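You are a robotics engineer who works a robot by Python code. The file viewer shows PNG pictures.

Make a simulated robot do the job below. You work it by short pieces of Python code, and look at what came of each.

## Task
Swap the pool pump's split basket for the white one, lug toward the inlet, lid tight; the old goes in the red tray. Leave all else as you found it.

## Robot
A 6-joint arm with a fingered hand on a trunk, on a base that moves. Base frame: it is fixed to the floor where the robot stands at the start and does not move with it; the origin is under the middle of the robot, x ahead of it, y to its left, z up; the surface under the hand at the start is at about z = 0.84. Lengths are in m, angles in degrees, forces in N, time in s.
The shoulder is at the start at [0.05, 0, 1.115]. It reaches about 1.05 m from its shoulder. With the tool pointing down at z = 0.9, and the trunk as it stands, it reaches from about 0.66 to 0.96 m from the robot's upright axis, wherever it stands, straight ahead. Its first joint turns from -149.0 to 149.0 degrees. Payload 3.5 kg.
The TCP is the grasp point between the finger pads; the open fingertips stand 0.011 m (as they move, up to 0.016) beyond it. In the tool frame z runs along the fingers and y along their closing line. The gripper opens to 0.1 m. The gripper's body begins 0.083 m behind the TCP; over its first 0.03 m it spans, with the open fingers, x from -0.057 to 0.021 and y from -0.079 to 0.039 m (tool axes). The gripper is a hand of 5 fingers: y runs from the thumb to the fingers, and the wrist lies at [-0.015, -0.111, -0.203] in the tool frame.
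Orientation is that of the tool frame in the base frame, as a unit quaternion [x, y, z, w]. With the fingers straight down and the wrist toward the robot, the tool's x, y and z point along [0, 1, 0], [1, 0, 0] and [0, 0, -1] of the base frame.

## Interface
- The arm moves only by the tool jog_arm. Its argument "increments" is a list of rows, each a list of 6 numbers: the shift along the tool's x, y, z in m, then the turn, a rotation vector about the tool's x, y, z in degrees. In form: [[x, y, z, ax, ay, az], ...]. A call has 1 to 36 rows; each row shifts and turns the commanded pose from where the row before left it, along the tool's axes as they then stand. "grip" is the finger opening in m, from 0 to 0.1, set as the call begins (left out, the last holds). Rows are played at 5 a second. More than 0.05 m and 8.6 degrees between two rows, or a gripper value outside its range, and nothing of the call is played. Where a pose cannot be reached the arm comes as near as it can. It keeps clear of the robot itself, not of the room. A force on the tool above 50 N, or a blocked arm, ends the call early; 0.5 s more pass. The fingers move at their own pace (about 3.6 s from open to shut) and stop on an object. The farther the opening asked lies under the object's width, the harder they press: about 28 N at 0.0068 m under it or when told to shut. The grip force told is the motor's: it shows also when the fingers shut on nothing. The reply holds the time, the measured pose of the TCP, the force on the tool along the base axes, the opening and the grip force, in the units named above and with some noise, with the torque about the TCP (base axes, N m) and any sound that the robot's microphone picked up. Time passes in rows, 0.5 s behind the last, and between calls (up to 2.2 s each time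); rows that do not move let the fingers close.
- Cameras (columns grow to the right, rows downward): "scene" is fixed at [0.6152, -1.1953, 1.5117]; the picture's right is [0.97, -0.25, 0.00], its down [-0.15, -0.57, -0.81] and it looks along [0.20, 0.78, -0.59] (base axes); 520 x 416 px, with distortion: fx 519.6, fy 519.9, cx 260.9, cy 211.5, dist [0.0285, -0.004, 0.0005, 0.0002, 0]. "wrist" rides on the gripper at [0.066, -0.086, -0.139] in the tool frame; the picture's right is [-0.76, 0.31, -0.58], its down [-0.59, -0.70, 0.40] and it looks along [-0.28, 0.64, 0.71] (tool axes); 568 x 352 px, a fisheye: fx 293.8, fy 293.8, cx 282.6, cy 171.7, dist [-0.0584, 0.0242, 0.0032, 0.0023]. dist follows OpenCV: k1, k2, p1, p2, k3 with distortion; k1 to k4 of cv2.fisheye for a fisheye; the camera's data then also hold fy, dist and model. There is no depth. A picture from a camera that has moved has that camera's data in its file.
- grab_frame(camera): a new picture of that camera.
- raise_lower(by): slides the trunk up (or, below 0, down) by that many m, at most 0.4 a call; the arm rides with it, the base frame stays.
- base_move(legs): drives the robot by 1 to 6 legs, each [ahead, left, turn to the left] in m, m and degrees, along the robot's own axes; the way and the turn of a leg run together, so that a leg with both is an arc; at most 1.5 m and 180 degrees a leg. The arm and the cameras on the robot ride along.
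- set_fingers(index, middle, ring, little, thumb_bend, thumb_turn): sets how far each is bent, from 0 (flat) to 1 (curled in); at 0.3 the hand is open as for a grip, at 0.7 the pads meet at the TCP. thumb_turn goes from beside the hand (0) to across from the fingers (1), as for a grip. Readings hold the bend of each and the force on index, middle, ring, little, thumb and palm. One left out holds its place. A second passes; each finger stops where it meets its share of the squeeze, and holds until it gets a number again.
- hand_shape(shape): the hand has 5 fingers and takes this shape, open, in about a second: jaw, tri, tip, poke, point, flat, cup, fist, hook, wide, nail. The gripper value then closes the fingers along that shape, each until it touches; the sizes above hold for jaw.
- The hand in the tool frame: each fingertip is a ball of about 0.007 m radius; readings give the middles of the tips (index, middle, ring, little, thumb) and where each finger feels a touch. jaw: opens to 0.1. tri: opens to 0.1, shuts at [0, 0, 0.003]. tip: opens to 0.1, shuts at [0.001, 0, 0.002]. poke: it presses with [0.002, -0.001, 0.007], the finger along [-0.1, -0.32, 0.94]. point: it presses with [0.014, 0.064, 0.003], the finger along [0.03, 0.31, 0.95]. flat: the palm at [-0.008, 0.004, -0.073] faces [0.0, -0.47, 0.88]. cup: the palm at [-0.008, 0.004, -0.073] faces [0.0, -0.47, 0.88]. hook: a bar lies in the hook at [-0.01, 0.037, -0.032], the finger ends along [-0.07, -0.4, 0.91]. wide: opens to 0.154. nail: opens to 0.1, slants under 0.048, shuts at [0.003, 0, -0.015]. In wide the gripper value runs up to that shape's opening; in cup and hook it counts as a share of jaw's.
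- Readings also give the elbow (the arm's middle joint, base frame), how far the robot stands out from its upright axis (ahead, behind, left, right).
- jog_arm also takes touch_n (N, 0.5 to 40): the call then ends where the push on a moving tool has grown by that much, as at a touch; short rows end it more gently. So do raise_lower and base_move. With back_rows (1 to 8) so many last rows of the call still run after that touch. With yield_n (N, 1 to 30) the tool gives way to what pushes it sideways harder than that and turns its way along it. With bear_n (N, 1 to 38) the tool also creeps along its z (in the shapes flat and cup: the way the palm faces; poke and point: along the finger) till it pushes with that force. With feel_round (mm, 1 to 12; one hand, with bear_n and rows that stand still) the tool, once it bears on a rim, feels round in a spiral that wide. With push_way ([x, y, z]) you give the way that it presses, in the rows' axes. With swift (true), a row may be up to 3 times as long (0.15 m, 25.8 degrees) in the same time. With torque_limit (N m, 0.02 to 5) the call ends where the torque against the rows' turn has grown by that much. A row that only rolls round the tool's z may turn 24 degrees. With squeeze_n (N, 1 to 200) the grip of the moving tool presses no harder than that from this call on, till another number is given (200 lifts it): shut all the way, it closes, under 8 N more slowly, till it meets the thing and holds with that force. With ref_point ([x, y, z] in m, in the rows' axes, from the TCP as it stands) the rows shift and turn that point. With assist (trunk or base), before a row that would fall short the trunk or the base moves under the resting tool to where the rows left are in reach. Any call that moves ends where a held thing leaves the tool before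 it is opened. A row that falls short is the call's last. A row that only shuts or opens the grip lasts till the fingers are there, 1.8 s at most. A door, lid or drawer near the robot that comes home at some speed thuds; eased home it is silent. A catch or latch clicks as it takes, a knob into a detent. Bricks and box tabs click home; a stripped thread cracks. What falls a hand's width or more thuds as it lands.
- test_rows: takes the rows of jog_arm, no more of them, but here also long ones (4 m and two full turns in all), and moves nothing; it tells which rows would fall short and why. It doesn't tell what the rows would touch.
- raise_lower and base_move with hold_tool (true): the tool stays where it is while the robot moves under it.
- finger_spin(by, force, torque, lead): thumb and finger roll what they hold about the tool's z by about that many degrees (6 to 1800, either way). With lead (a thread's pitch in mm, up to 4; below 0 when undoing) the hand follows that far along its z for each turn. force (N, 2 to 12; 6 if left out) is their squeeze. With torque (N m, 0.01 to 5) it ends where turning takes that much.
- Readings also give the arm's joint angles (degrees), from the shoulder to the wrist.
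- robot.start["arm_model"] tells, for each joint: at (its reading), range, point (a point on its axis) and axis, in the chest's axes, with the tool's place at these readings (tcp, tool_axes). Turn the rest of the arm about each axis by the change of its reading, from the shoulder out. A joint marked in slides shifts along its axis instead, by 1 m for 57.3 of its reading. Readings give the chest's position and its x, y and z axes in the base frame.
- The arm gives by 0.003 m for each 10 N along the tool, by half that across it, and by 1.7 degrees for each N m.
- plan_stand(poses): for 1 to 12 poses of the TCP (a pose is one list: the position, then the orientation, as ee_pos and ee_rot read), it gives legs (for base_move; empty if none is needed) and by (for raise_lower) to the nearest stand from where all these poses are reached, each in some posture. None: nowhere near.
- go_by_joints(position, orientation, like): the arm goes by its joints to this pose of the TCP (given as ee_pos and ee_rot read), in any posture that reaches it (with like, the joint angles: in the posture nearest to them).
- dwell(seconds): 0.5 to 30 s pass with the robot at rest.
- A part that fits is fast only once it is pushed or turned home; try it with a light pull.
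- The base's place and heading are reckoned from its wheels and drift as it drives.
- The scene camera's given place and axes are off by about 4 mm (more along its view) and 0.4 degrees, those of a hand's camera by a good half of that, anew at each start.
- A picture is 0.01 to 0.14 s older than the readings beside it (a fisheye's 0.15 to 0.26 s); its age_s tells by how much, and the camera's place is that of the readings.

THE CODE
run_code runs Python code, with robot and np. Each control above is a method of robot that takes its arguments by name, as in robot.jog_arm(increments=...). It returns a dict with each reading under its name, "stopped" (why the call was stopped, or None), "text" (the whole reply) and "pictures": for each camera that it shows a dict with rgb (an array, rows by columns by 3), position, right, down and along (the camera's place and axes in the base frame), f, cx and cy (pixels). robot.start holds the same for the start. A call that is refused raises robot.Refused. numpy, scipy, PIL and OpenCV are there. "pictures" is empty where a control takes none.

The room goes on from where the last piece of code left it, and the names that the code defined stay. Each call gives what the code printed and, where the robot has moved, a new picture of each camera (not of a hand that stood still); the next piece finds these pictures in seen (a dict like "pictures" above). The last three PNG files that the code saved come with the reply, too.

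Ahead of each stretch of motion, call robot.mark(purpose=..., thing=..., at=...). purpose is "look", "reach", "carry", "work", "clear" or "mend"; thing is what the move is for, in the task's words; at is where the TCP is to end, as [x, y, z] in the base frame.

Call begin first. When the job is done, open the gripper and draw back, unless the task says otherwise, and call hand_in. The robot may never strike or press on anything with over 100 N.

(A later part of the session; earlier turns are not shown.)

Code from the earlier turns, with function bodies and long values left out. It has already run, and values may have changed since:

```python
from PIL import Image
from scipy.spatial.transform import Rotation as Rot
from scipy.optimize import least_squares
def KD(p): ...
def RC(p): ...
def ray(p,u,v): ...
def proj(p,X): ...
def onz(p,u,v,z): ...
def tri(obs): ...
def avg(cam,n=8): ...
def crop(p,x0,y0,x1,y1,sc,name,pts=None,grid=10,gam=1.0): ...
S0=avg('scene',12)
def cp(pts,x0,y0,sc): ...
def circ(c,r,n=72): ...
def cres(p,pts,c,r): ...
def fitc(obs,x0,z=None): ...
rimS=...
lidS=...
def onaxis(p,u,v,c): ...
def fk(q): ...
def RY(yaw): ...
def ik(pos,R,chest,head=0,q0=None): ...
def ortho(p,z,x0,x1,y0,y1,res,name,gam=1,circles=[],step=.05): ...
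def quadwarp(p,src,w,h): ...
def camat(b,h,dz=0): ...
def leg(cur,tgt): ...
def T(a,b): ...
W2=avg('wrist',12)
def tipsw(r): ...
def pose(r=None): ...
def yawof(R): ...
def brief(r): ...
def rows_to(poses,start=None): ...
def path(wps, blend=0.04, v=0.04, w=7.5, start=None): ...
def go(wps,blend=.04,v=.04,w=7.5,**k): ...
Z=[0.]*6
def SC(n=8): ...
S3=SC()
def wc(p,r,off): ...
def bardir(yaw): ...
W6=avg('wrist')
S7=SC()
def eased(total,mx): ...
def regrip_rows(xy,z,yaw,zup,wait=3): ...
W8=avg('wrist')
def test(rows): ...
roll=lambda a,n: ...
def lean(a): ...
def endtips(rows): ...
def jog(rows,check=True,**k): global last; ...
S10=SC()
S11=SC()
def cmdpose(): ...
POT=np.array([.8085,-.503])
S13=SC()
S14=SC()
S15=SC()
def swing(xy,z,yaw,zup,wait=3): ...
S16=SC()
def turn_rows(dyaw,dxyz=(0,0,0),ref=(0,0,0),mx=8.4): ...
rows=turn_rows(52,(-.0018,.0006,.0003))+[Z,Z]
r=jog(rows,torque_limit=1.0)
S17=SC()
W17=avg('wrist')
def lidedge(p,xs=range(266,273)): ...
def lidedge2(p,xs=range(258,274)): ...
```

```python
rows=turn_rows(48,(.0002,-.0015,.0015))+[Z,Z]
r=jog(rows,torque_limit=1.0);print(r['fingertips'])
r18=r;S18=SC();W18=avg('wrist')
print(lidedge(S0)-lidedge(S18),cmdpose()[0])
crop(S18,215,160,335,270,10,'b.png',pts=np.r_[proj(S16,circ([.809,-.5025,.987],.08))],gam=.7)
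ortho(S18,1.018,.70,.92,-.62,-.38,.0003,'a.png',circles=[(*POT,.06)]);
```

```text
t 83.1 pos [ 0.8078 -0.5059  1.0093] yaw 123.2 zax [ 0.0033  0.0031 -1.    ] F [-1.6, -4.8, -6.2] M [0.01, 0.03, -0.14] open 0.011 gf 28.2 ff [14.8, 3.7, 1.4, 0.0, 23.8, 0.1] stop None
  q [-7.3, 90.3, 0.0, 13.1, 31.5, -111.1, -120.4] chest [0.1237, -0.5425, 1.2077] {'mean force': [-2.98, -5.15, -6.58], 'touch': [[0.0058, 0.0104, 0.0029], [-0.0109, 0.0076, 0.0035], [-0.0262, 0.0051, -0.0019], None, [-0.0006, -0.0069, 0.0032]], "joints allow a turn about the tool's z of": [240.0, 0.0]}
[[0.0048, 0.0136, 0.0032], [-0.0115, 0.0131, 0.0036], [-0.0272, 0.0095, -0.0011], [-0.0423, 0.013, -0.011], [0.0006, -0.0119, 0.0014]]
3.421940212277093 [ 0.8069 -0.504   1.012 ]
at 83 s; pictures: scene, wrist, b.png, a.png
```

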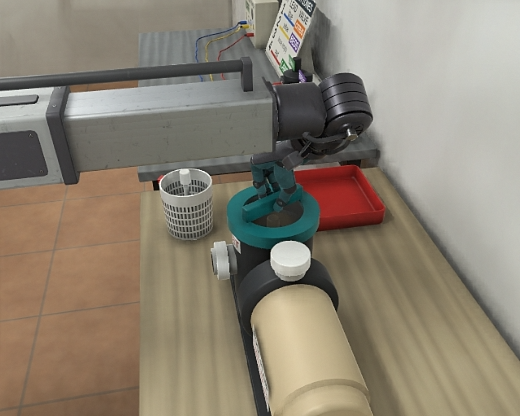

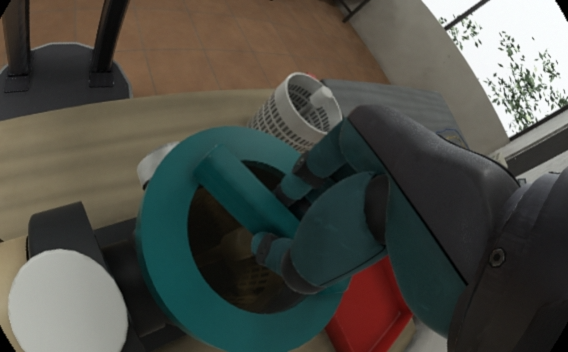

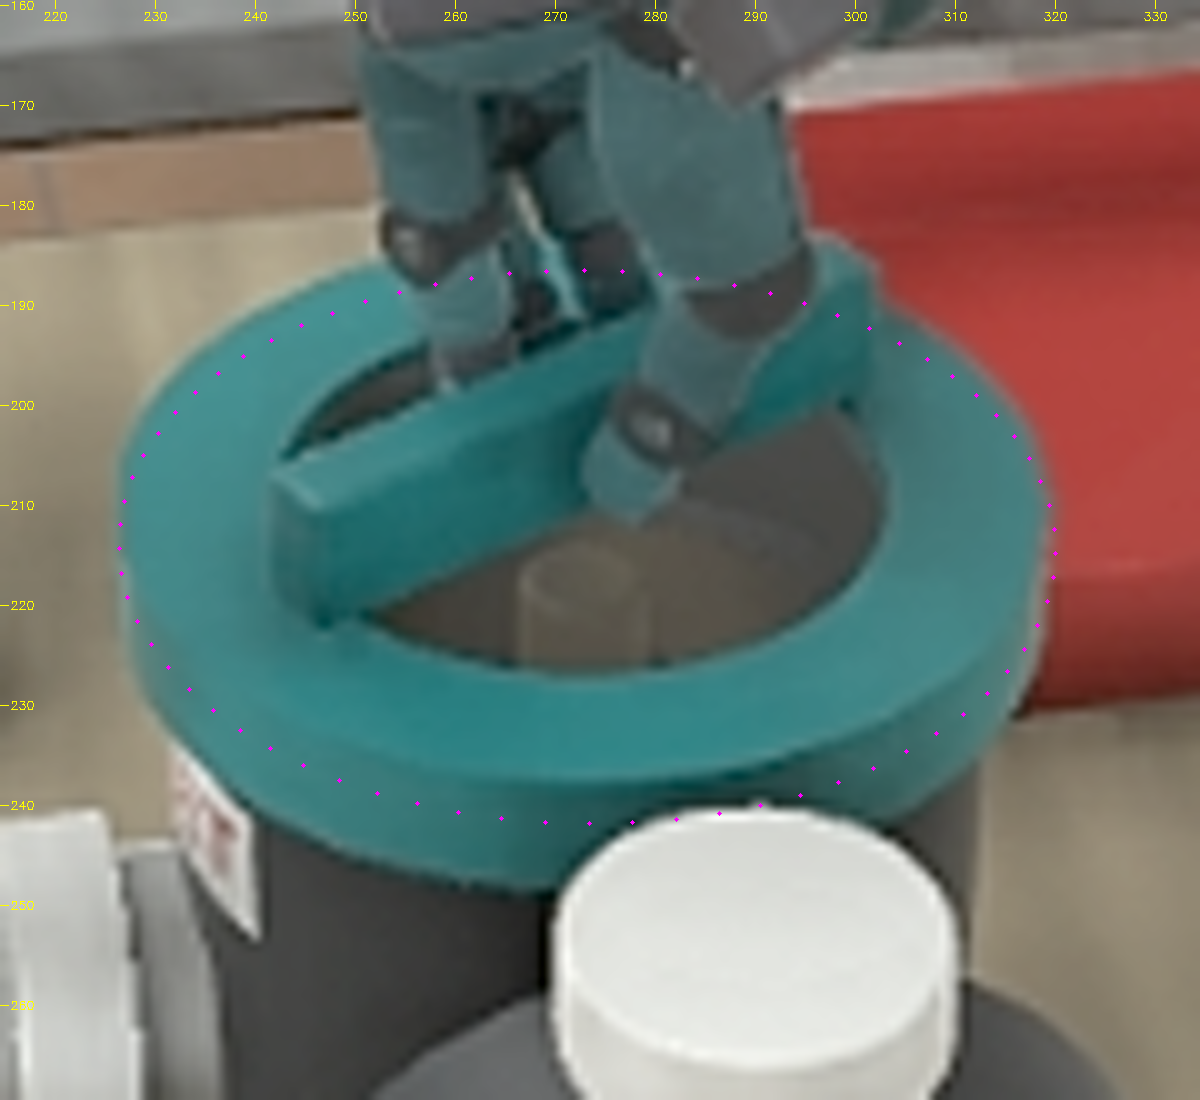

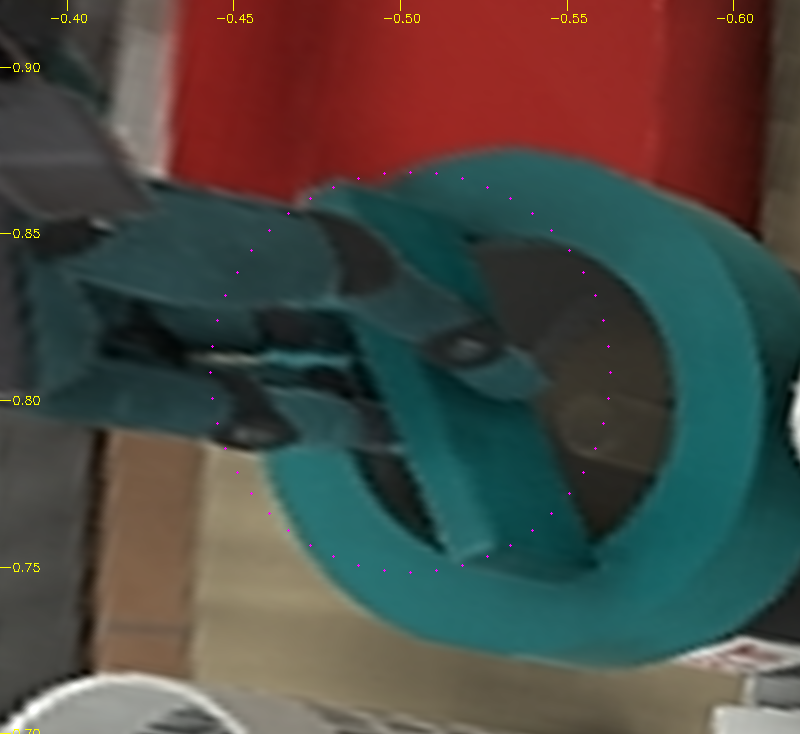

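```python
POT=np.array([.808,-.503])
robot.mark(purpose='reach',thing='pool pump lid',at=[*map(float,POT),1.009])
r=jog(swing(POT,1.009,-66.5,1.042),grip=.034)
assert r['stopped'] is None and np.linalg.norm(r['ft_force'])<4
r=jog([Z]*2,grip=0.0)
assert r['grasp_force']>20
robot.mark(purpose='work',thing='pool pump lid',at=[*map(float,POT),1.0135])
r=jog(turn_rows(100,(-.0005,.0005,.0045))+[Z,Z],torque_limit=1.0);print(r['fingertips'])
r19=r;S19=SC();W19=avg('wrist')
print(lidedge(S0)-lidedge(S19),cmdpose()[0])
crop(S19,215,160,335,270,10,'b.png',pts=np.r_[proj(S16,circ([.809,-.5025,.987],.08))],gam=.7)
ortho(S19,1.02,.70,.92,-.62,-.38,.0003,'a.png',circles=[(*POT,.06)]);
```

```text
t 91.1 pos [ 0.8087 -0.5038  1.0089] yaw -66.5 zax [ 0.0028 -0.0035 -1.    ] F [1.2, -0.1, 0.2] M [0.04, -0.04, -0.03] open 0.0333 gf 0.0 ff [0.0, 0.0, 0.0, 0.0, 0.0, 0.1] stop None
  q [-24.4, 90.4, 0.0, 6.6, -36.8, -84.4, 82.1] chest [0.1223, -0.5416, 1.2088] {"joints allow a turn about the tool's z of": [50.0, -200.0]}
t 92.9 pos [ 0.8084 -0.5026  1.0092] yaw -66.2 zax [ 0.0051 -0.005  -1.    ] F [-0.2, -2.4, -0.5] M [-0.01, -0.05, 0.03] open 0.0091 gf 28.1 ff [15.6, 7.7, 2.6, 0.9, 25.0, 0.0] stop None
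  q [-24.4, 90.3, 0.0, 6.5, -36.7, -84.2, 81.9] chest [0.1223, -0.5419, 1.2087] {'mean force': [0.35, -1.41, 0.06], 'touch': [[0.0058, 0.0082, 0.0035], [-0.0114, 0.0077, 0.0036], [-0.0269, 0.0073, 0.0003], [-0.042, 0.0089, -0.011], [0.0007, -0.0074, 0.0019]], "joints allow a turn about the tool's z of": [50.0, -200.0]}
t 96.3 pos [ 0.8067 -0.5042  1.0134] yaw 33.4 zax [ 0.0027  0.0008 -1.    ] F [0.4, -1.0, -1.4] M [-0.06, -0.09, 0.01] open 0.0067 gf 27.6 ff [17.2, 6.6, 1.2, 2.4, 27.1, 0.0] stop None
  q [-7.7, 90.8, 0.0, 4.0, 24.0, -61.6, -42.3] chest [0.1224, -0.542, 1.2087] {'mean force': [0.76, -0.17, -1.64], 'touch': [[0.0078, 0.0078, 0.0028], [-0.0108, 0.0072, 0.0036], [-0.0264, 0.0059, -0.0003], [-0.0419, 0.0046, -0.011], [0.0011, -0.008, 0.0016]], "joints allow a turn about the tool's z of": [150.0, -90.0]}
[[0.0081, 0.0122, 0.0032], [-0.0112, 0.0118, 0.0046], [-0.0263, 0.0126, 0.0001], [-0.0419, 0.0099, -0.0119], [0.0013, -0.0126, 0.0025]]
4.883304012401339 [ 0.8072 -0.5037  1.0143]
at 96 s; pictures: scene, wrist, b.png, a.png
```

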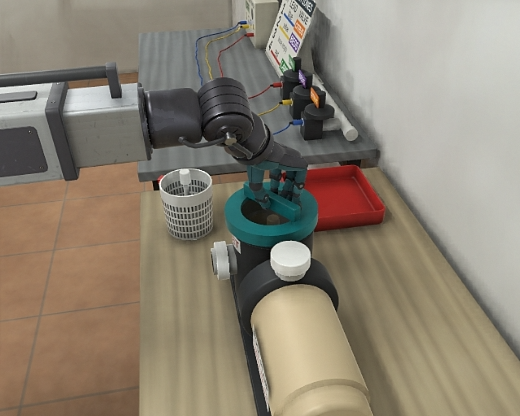

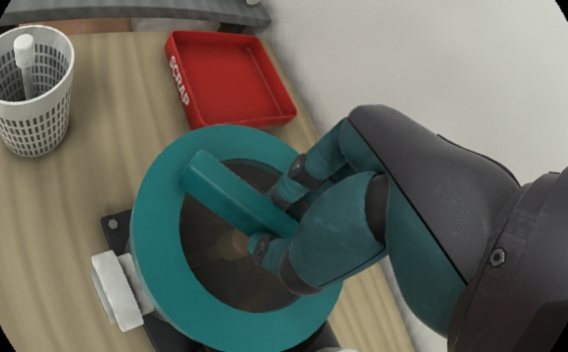

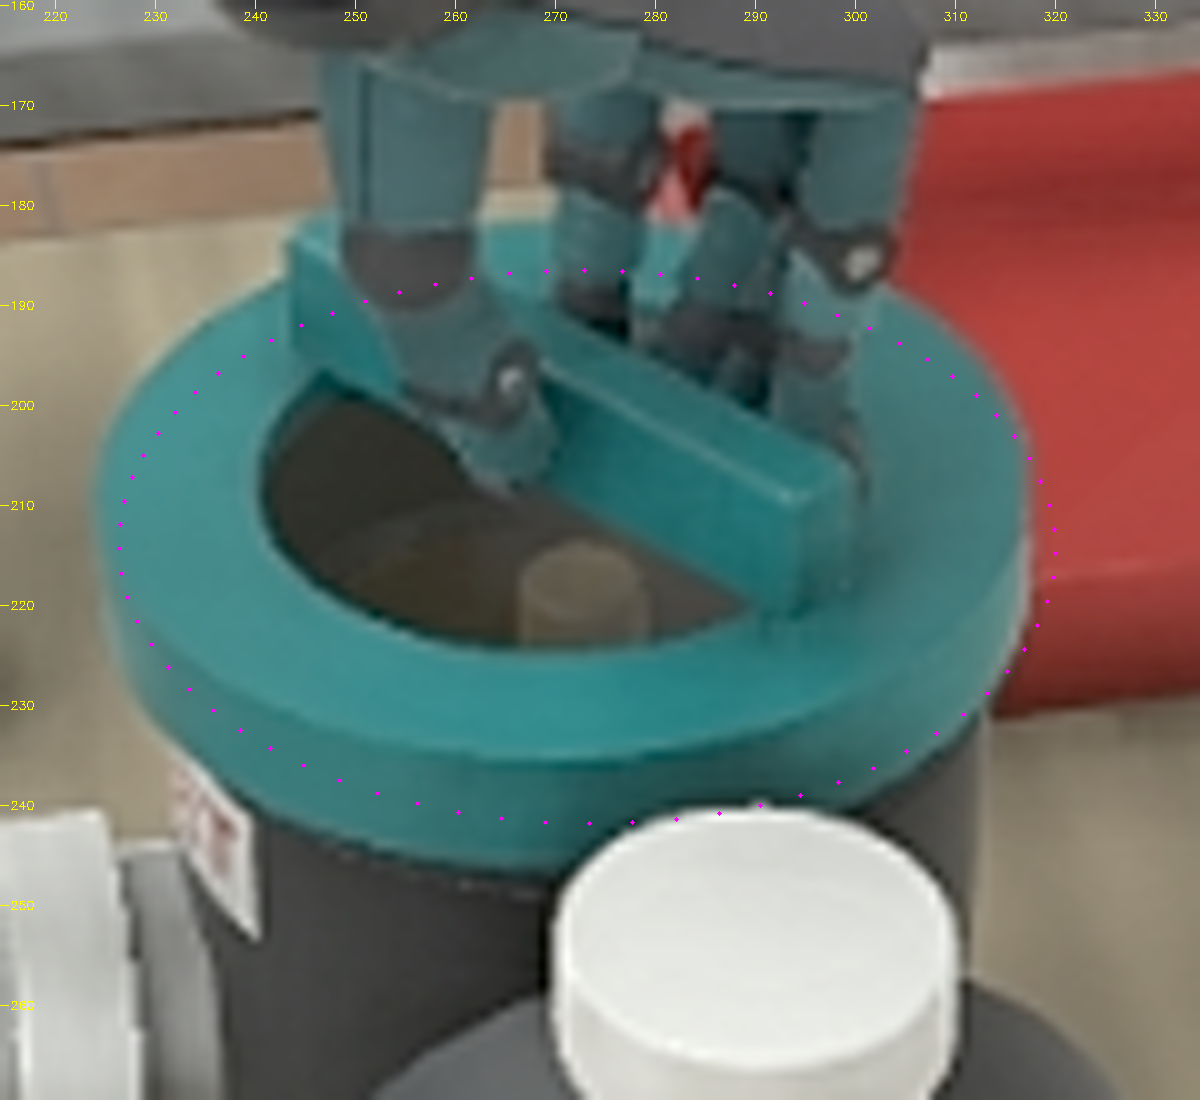

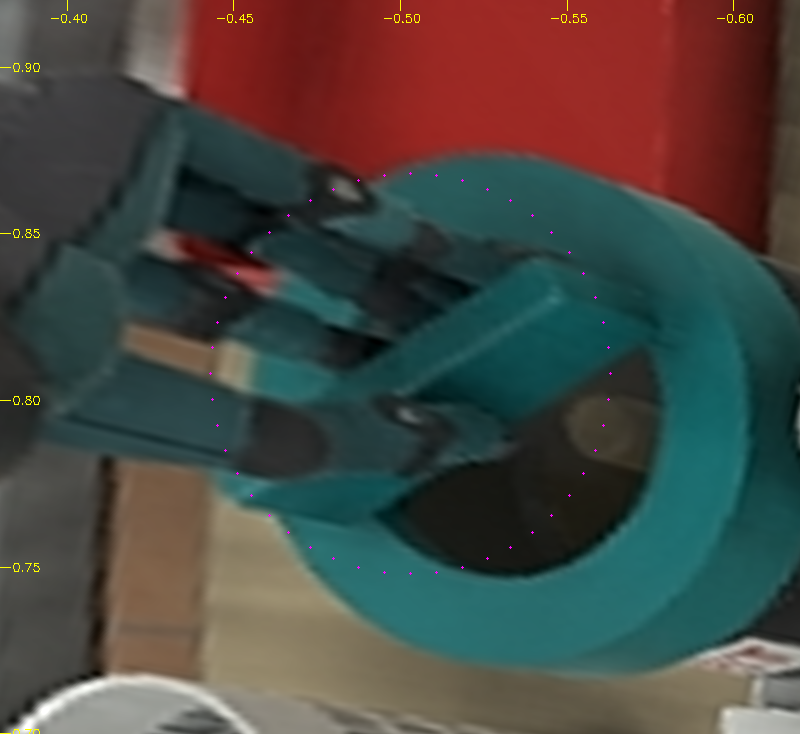

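```python
crop(W6,0,20,130,190,7,'a.png')
crop(W17,110,0,240,130,9,'b.png')
crop(W8,185,35,315,165,9,'c.png')
```

```text
at 96 s; pictures: a.png, b.png, c.png
```

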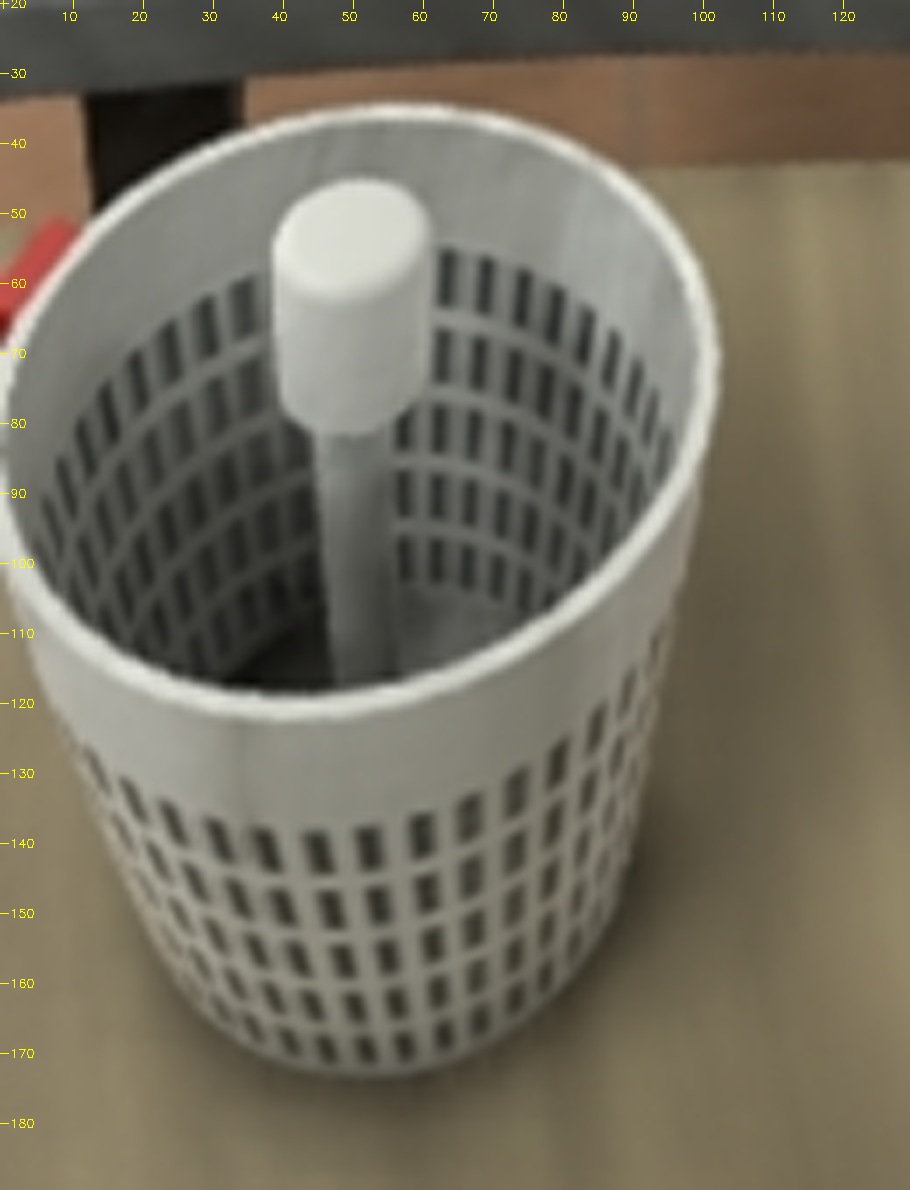

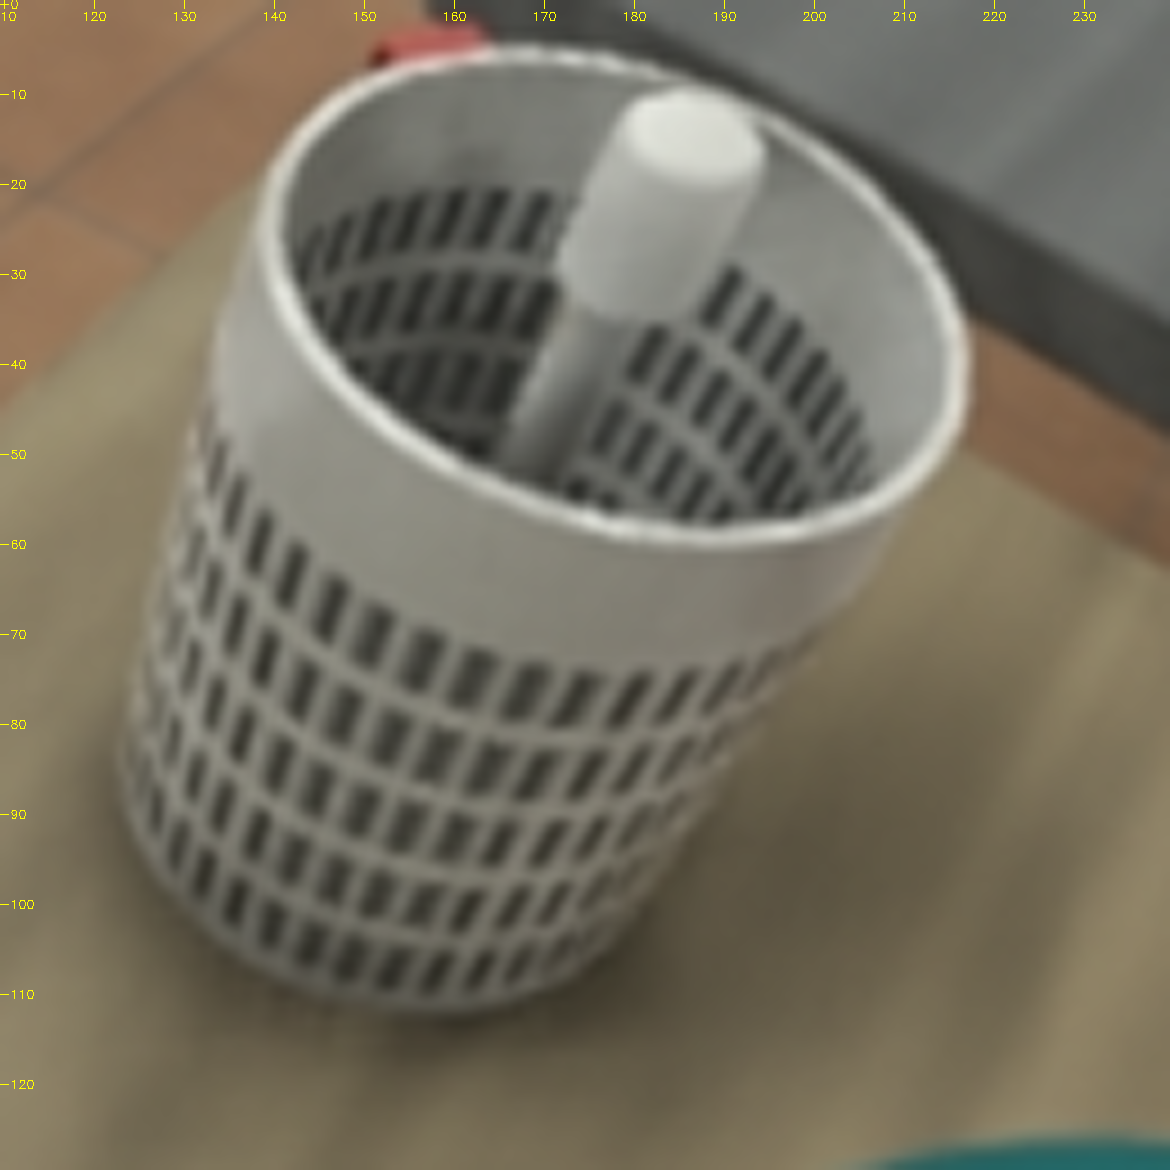

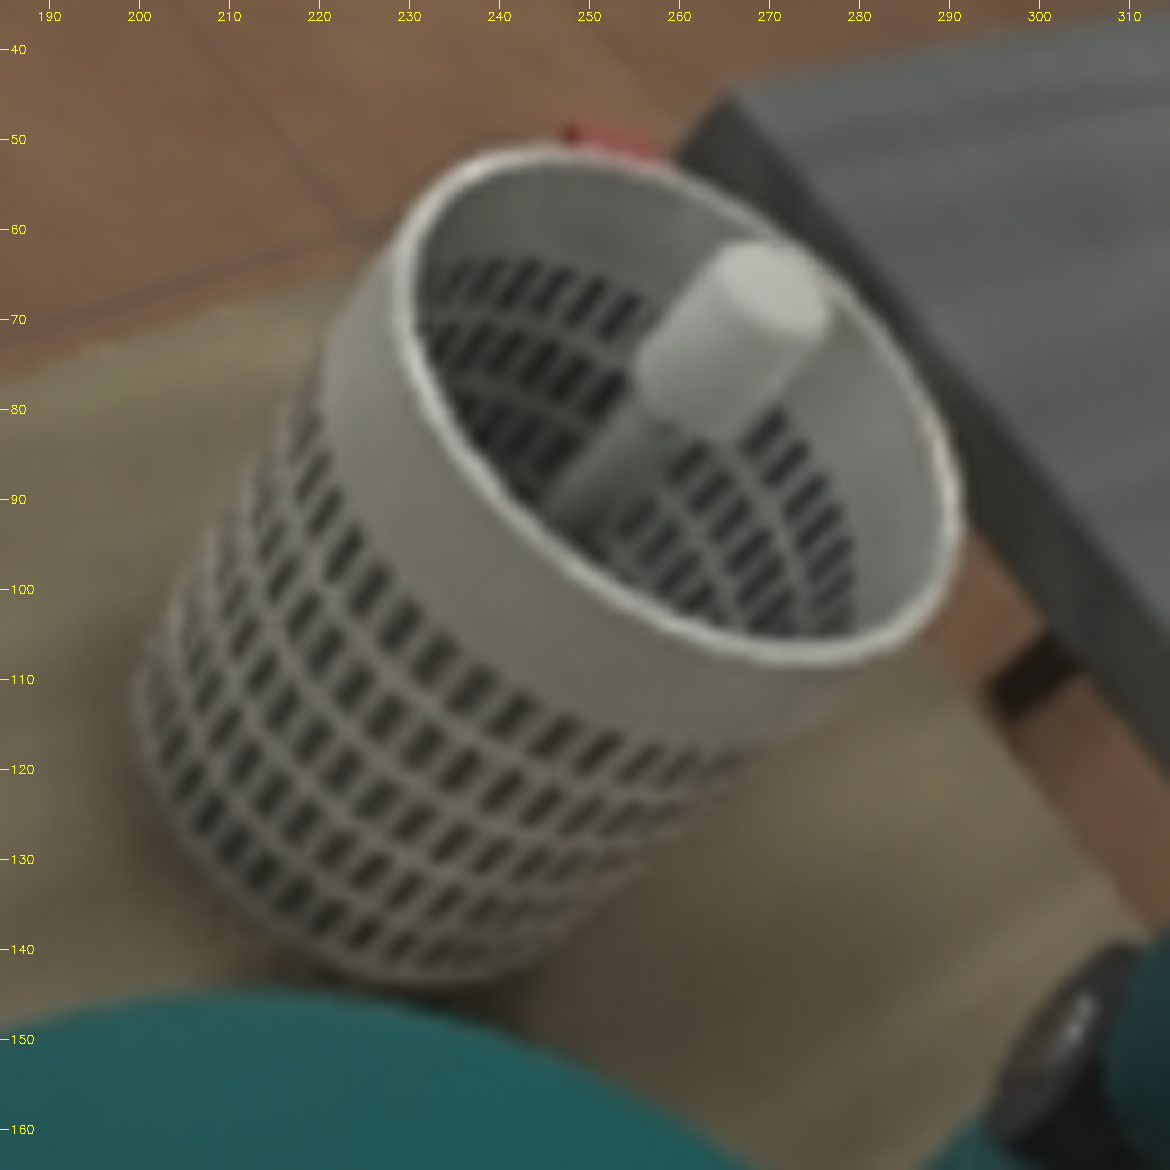

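```python
rim6=cp([(400,110),(560,145),(670,240),(710,360),(680,490),(580,600),(450,675),(290,708),(150,680),(40,600),(5,400),(100,225),(230,143)],0,20,7)
rim17=cp([(530,53),(650,72),(800,140),(910,240),(958,370),(925,470),(840,520),(700,537),(550,508),(400,435),(295,320),(270,220),(320,120),(420,68)],110,0,9)
rim8=cp([(550,152),(680,180),(840,295),(920,400),(952,510),(920,615),(810,657),(680,625),(540,540),(440,420),(402,290),(440,190)],185,35,9)
S0c=dict(S0);S0c['cx']+=4.5;S0c['cy']-=1.7
print(fitc([(W6,rim6),(W17,rim17),(W8,rim8)],[.68,-.26,.92,.055]),fitc([(W6,rim6),(W17,rim17),(W8,rim8),(S0c,rimS)],[.68,-.26,.92,.055]))
lugs={'6':cp([(25,265)],0,20,7)[0],'17':cp([(428,38)],110,0,9)[0],'8':cp([(622,138)],185,35,9)[0],'S':cp([(143,243)],150,160,14)[0]}
for n,p,q in(('6',W6,rim6),('17',W17,rim17),('8',W8,rim8),('S',S0c,rimS)):
    x=fitc([(p,q)],[.68,-.26,.92,.055],.921)[0];l=onz(p,*lugs[n],.921)[:2]-x[:2];print(n,x,np.degrees(np.arctan2(l[1],l[0])),np.linalg.norm(l))
print('knob',tri([(W6,*cp([(352,240)],0,20,7)[0]),(W17,*cp([(693,137)],110,0,9)[0]),(W8,*cp([(772,290)],185,35,9)[0]),(S0c,*cp([(483,165)],150,160,14)[0])]))
LP=np.array([.826,-.203])
ims=[ortho(p,.802,.6,1.15,-.45,-.05,.0008,None,circles=[(*LP,.08),(.684,-.261,.047),(1.012,-.255,.047)]) for p in(W2,W6,W19)]
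Image.fromarray(np.hstack(ims)).save('a.png')
ims=[ortho(p,.842,.6,1.15,-.45,-.05,.0008,None,circles=[(*LP,.08),(.684,-.261,.05),(1.012,-.255,.05)]) for p in(W2,W6,W19)]
Image.fromarray(np.hstack(ims)).save('b.png')
```

```text
(array([ 0.6818, -0.257 ,  0.9123,  0.0547]), np.float64(1.4989786395491922)) (array([ 0.6832, -0.2642,  0.9191,  0.0533]), np.float64(1.9710466238592308))
6 [ 0.6803 -0.2663  0.9111  0.0526] 148.33241044228424 0.05841381543990972
17 [ 0.6824 -0.2673  0.92    0.0528] 148.3245667287093 0.05874419077039593
8 [ 0.6872 -0.2687  2.0944  0.0527] 145.15803337348655 0.059266577024453045
S [ 0.6839 -0.2648  0.92    0.0532] 146.9439819632547 0.060128388163446594
knob (array([ 0.6824, -0.2615,  0.9425]), [np.float64(0.0023731347038227378), np.float64(0.0013983271501571254), np.float64(0.002624134990236107), np.float64(0.0022499133434534823)])
at 96 s; pictures: a.png, b.png
```

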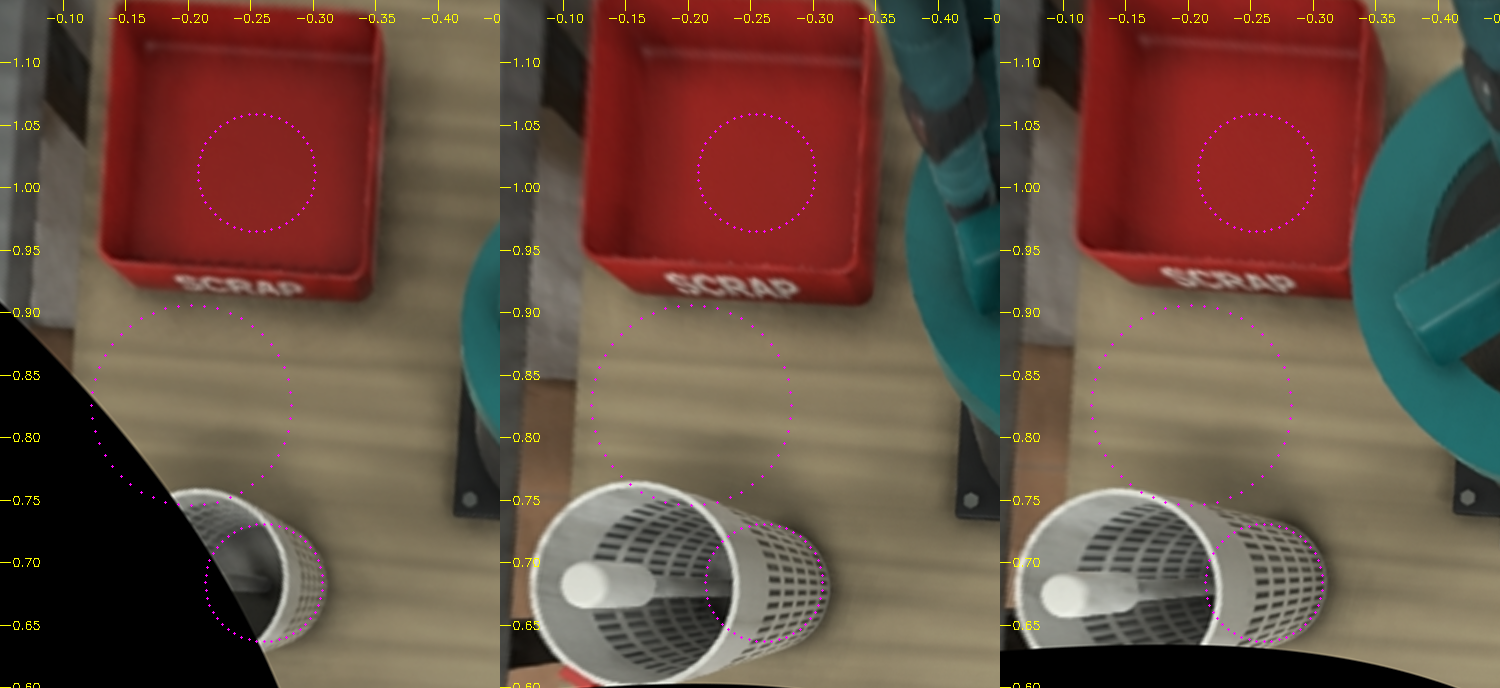

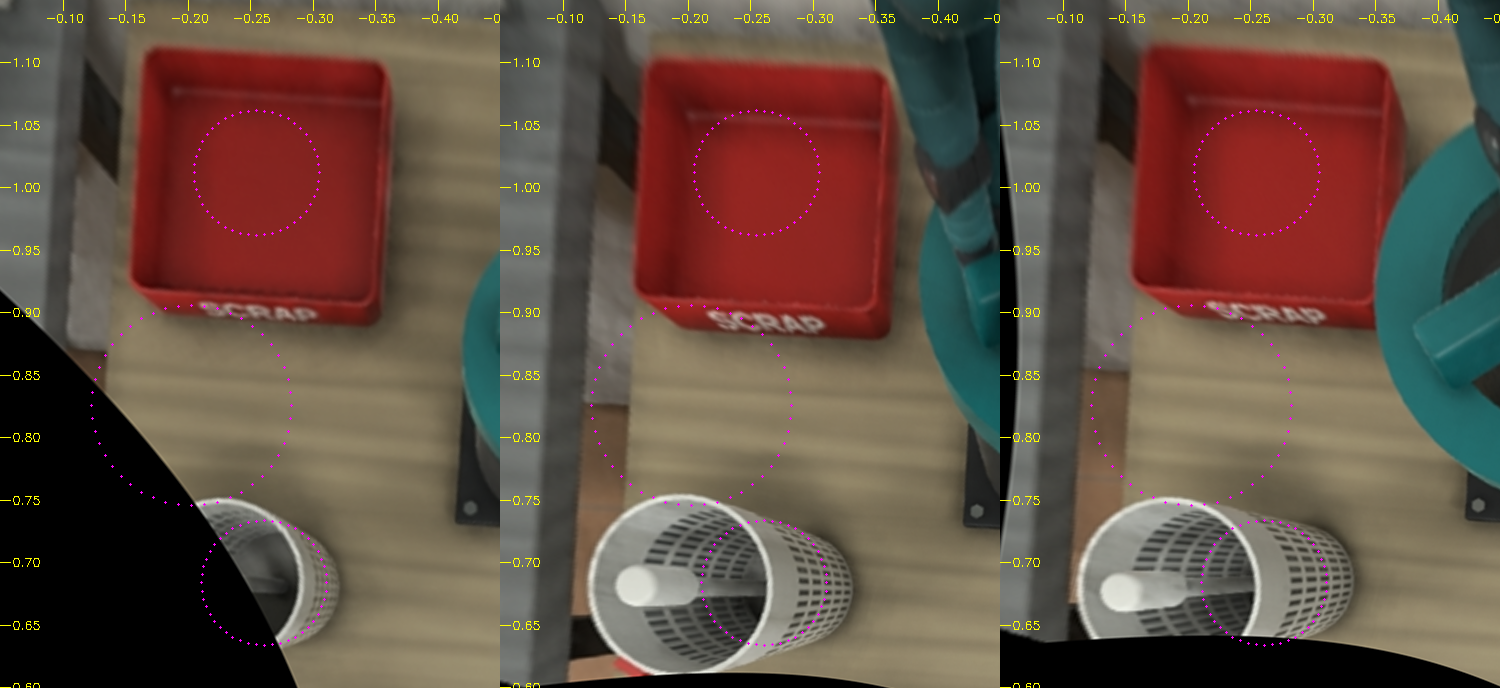

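```python
def go(wps,blend=.04,v=.04,w=7.5,pre=0,post=0,**k):
    c0=cmdpose();return jog([Z]*pre+rows_to(path(wps,blend,v,w,start=c0),c0)+[Z]*post,**k)
LP=np.array([.824,-.198])
robot.mark(purpose='carry',thing='pool pump lid',at=[*map(float,LP),.838])
r=go([[.8085,-.503,1.065,33],[.826,-.198,1.04,28],[*LP,.893,28]],blend=.03,v=.035)
r20=r;S20=SC(12);W20=avg('wrist')
crop(S20,140,90,380,300,6,'a.png',gam=.7,grid=20)
ortho(W20,.842,.6,1.15,-.45,-.05,.0006,'b.png',circles=[(*LP,.08)]);
crop(S20,220,180,325,260,13,'c.png',gam=.55)
```

```text
t 100.1 pos [ 0.8238 -0.1971  0.893 ] yaw 28.0 zax [-0.0007  0.0027 -1.    ] F [0.3, 0.4, -3.1] M [-0.01, -0.02, 0.01] open 0.0082 gf 28.1 ff [16.8, 7.2, 1.1, 1.6, 27.0, 0.0] stop None
  q [-37.6, 79.9, 0.0, 9.2, 0.9, -42.9, -1.2] chest [0.1233, -0.5419, 1.2084] {'touch': [[0.0042, 0.0079, 0.0032], [-0.0113, 0.0068, 0.0028], [-0.0264, 0.0056, 0.0009], [-0.0422, 0.0046, -0.0109], [-0.0002, -0.0076, 0.0016]], "joints allow a turn about the tool's z of": [130.0, -110.0]}
at 100 s; pictures: scene, wrist, a.png, b.png, c.png
```

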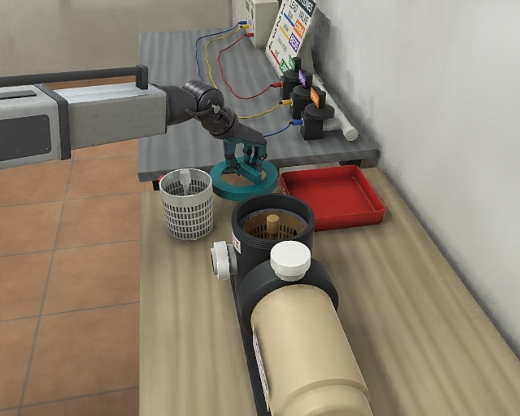

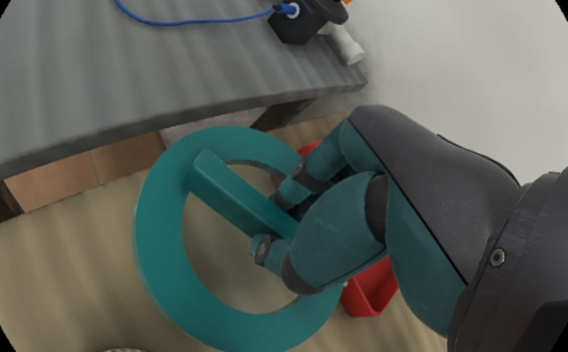

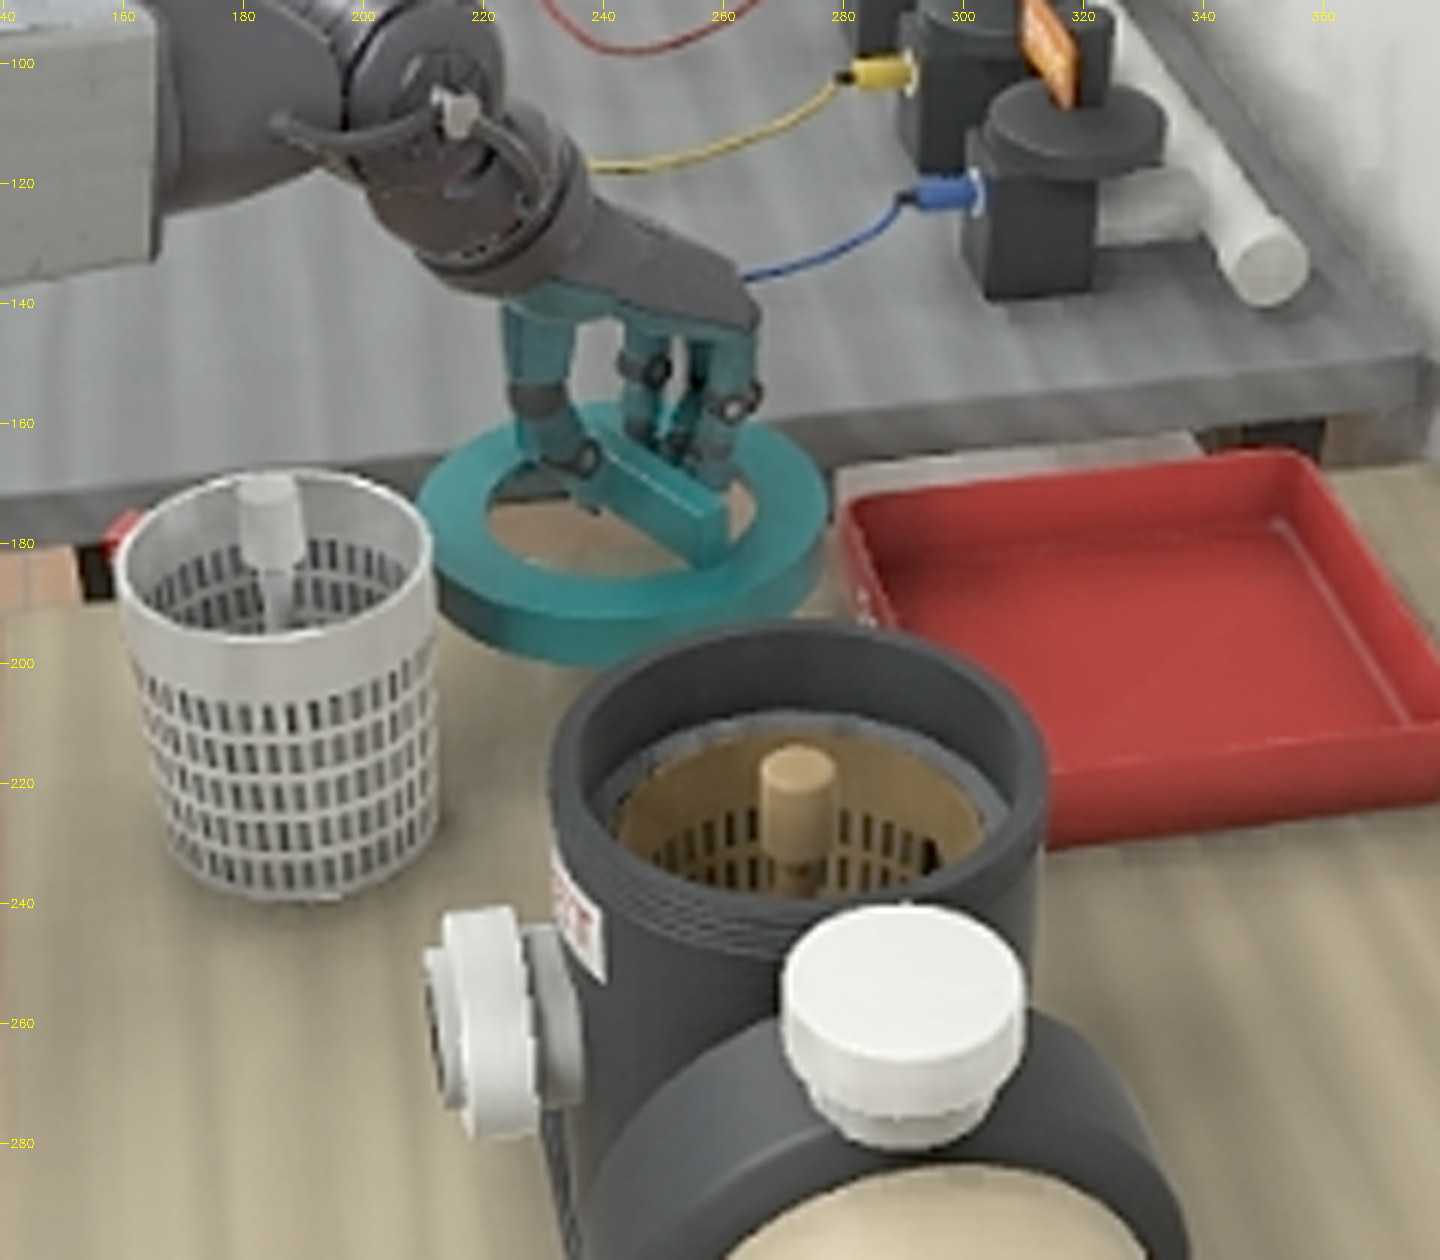

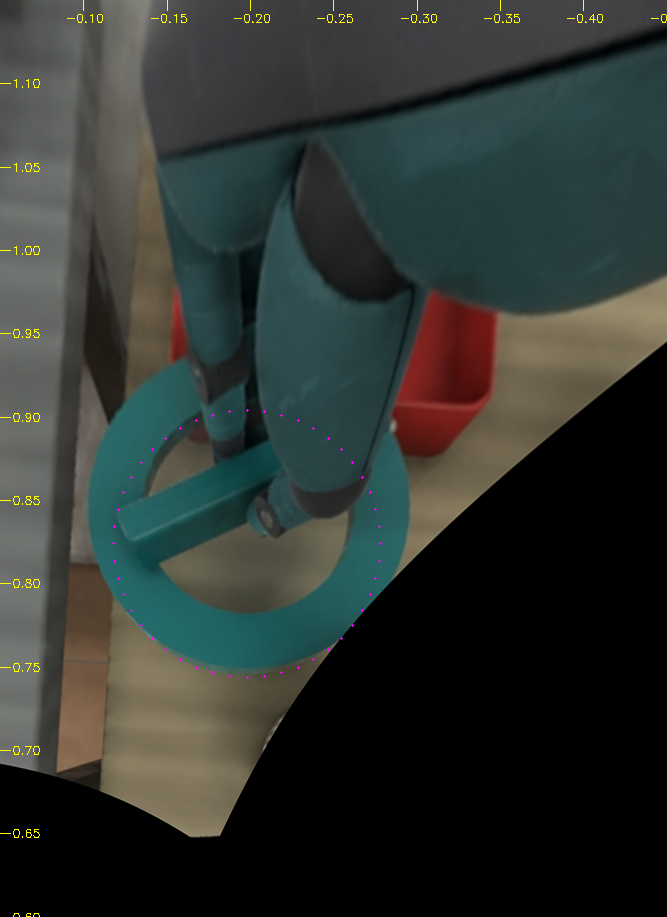

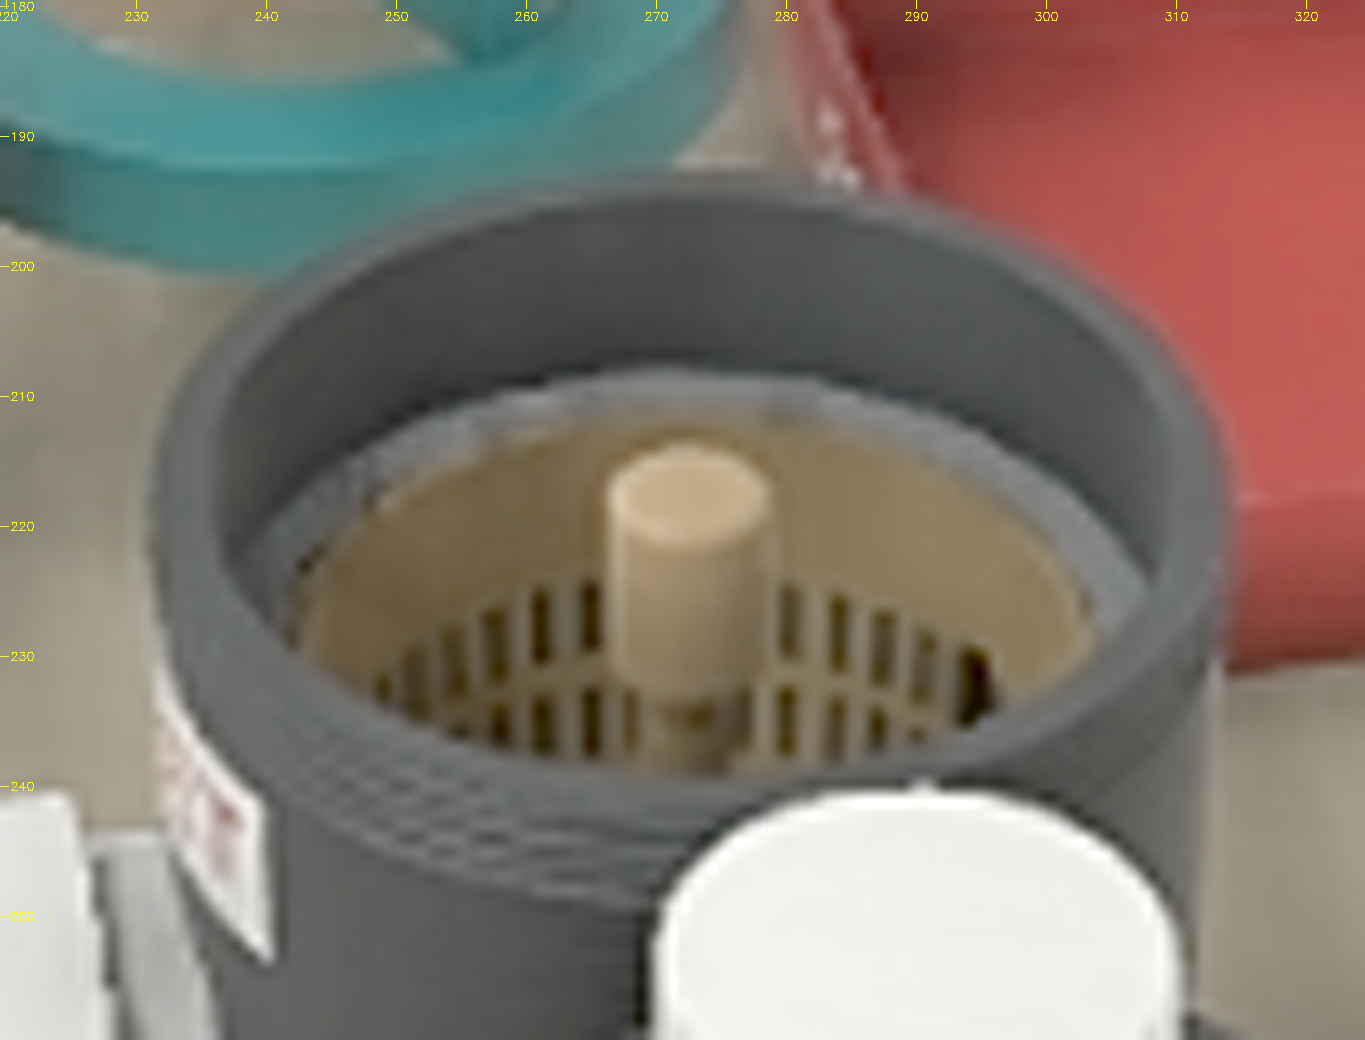

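```python
r=go([[*LP,.830,28]],v=.006,touch_n=4)
r21=r;S21=SC(4)
crop(S21,140,90,380,300,6,'a.png',gam=.7,grid=20)
print(cmdpose()[0])
potO=cp([(150,520),(190,370),(300,265),(480,192),(700,168),(900,195),(1070,270),(1190,385),(1235,520),(1200,650),(1100,745),(620,818),(400,775),(230,670)],220,180,13)
potI=cp([(215,510),(250,385),(350,285),(500,218),(700,193),(880,218),(1030,290),(1135,395),(1168,510),(1135,620),(1040,710),(880,765),(690,778),(480,748),(310,670),(240,590)],220,180,13)
ledge=cp([(250,540),(350,450),(500,390),(680,368),(860,385),(1010,445),(1120,535)],220,180,13)
brim=cp([(300,610),(380,505),(520,435),(690,412),(860,440),(1010,515),(1090,610)],220,180,13)
def fitax(p,pts,c):
    f=lambda x:[1000*(np.linalg.norm(onz(p,*q,x[0])[:2]-[x[2],c[1]])-x[1]) for q in pts]
    s=least_squares(f,[.97,.06,c[0]]);return s.x,np.std(s.fun)
for n,q in(('lid',lidS),('outer',potO),('inner',potI),('ledge',ledge),('basket rim',brim)): print(n,fitax(S20,q,POT))
print('knob top',onaxis(S20,*cp([(690,495)],220,180,13)[0],POT))
```

```text
t 103.4 pos [ 0.8246 -0.1987  0.8364] yaw 28.0 zax [-0.0027 -0.0007 -1.    ] F [-0.3, -0.7, -1.0] M [0.0, 0.06, -0.01] open 0.0077 gf 27.8 ff [16.8, 6.3, 1.3, 2.8, 27.4, 0.0] stop stopped in row 13: the force on the tool changed by as much as was asked; the commanded pose now lies on the row's line, as far along as the tool got
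  q [-37.5, 75.0, 0.0, 9.9, 1.2, -38.2, -1.5] chest [0.1232, -0.5419, 1.2084] {'touch': [[0.0063, 0.0083, 0.0032], [-0.0099, 0.0072, 0.0043], [-0.0266, 0.0056, -0.0003], [-0.043, 0.0042, -0.0107], [-0.0005, -0.0095, 0.0018]], "joints allow a turn about the tool's z of": [120.0, -110.0], 'stopped in row 13': "the force on the tool changed by as much as was asked; the commanded pose now lies on the row's line, as far along as the tool got"}
[ 0.8244 -0.1981  0.8372]
lid (array([0.9878, 0.0801, 0.8083]), np.float64(0.8366389831651428))
outer (array([0.9786, 0.0726, 0.8084]), np.float64(1.265375062635887))
inner (array([0.9795, 0.0642, 0.8084]), np.float64(1.1907456181707572))
ledge (array([0.9505, 0.0647, 0.808 ]), np.float64(0.24018849224089522))
basket rim (array([0.9497, 0.0543, 0.8086]), np.float64(0.431938389453084))
knob top [ 0.8079 -0.503   0.976 ]
at 103 s; pictures: scene, wrist, a.png
```

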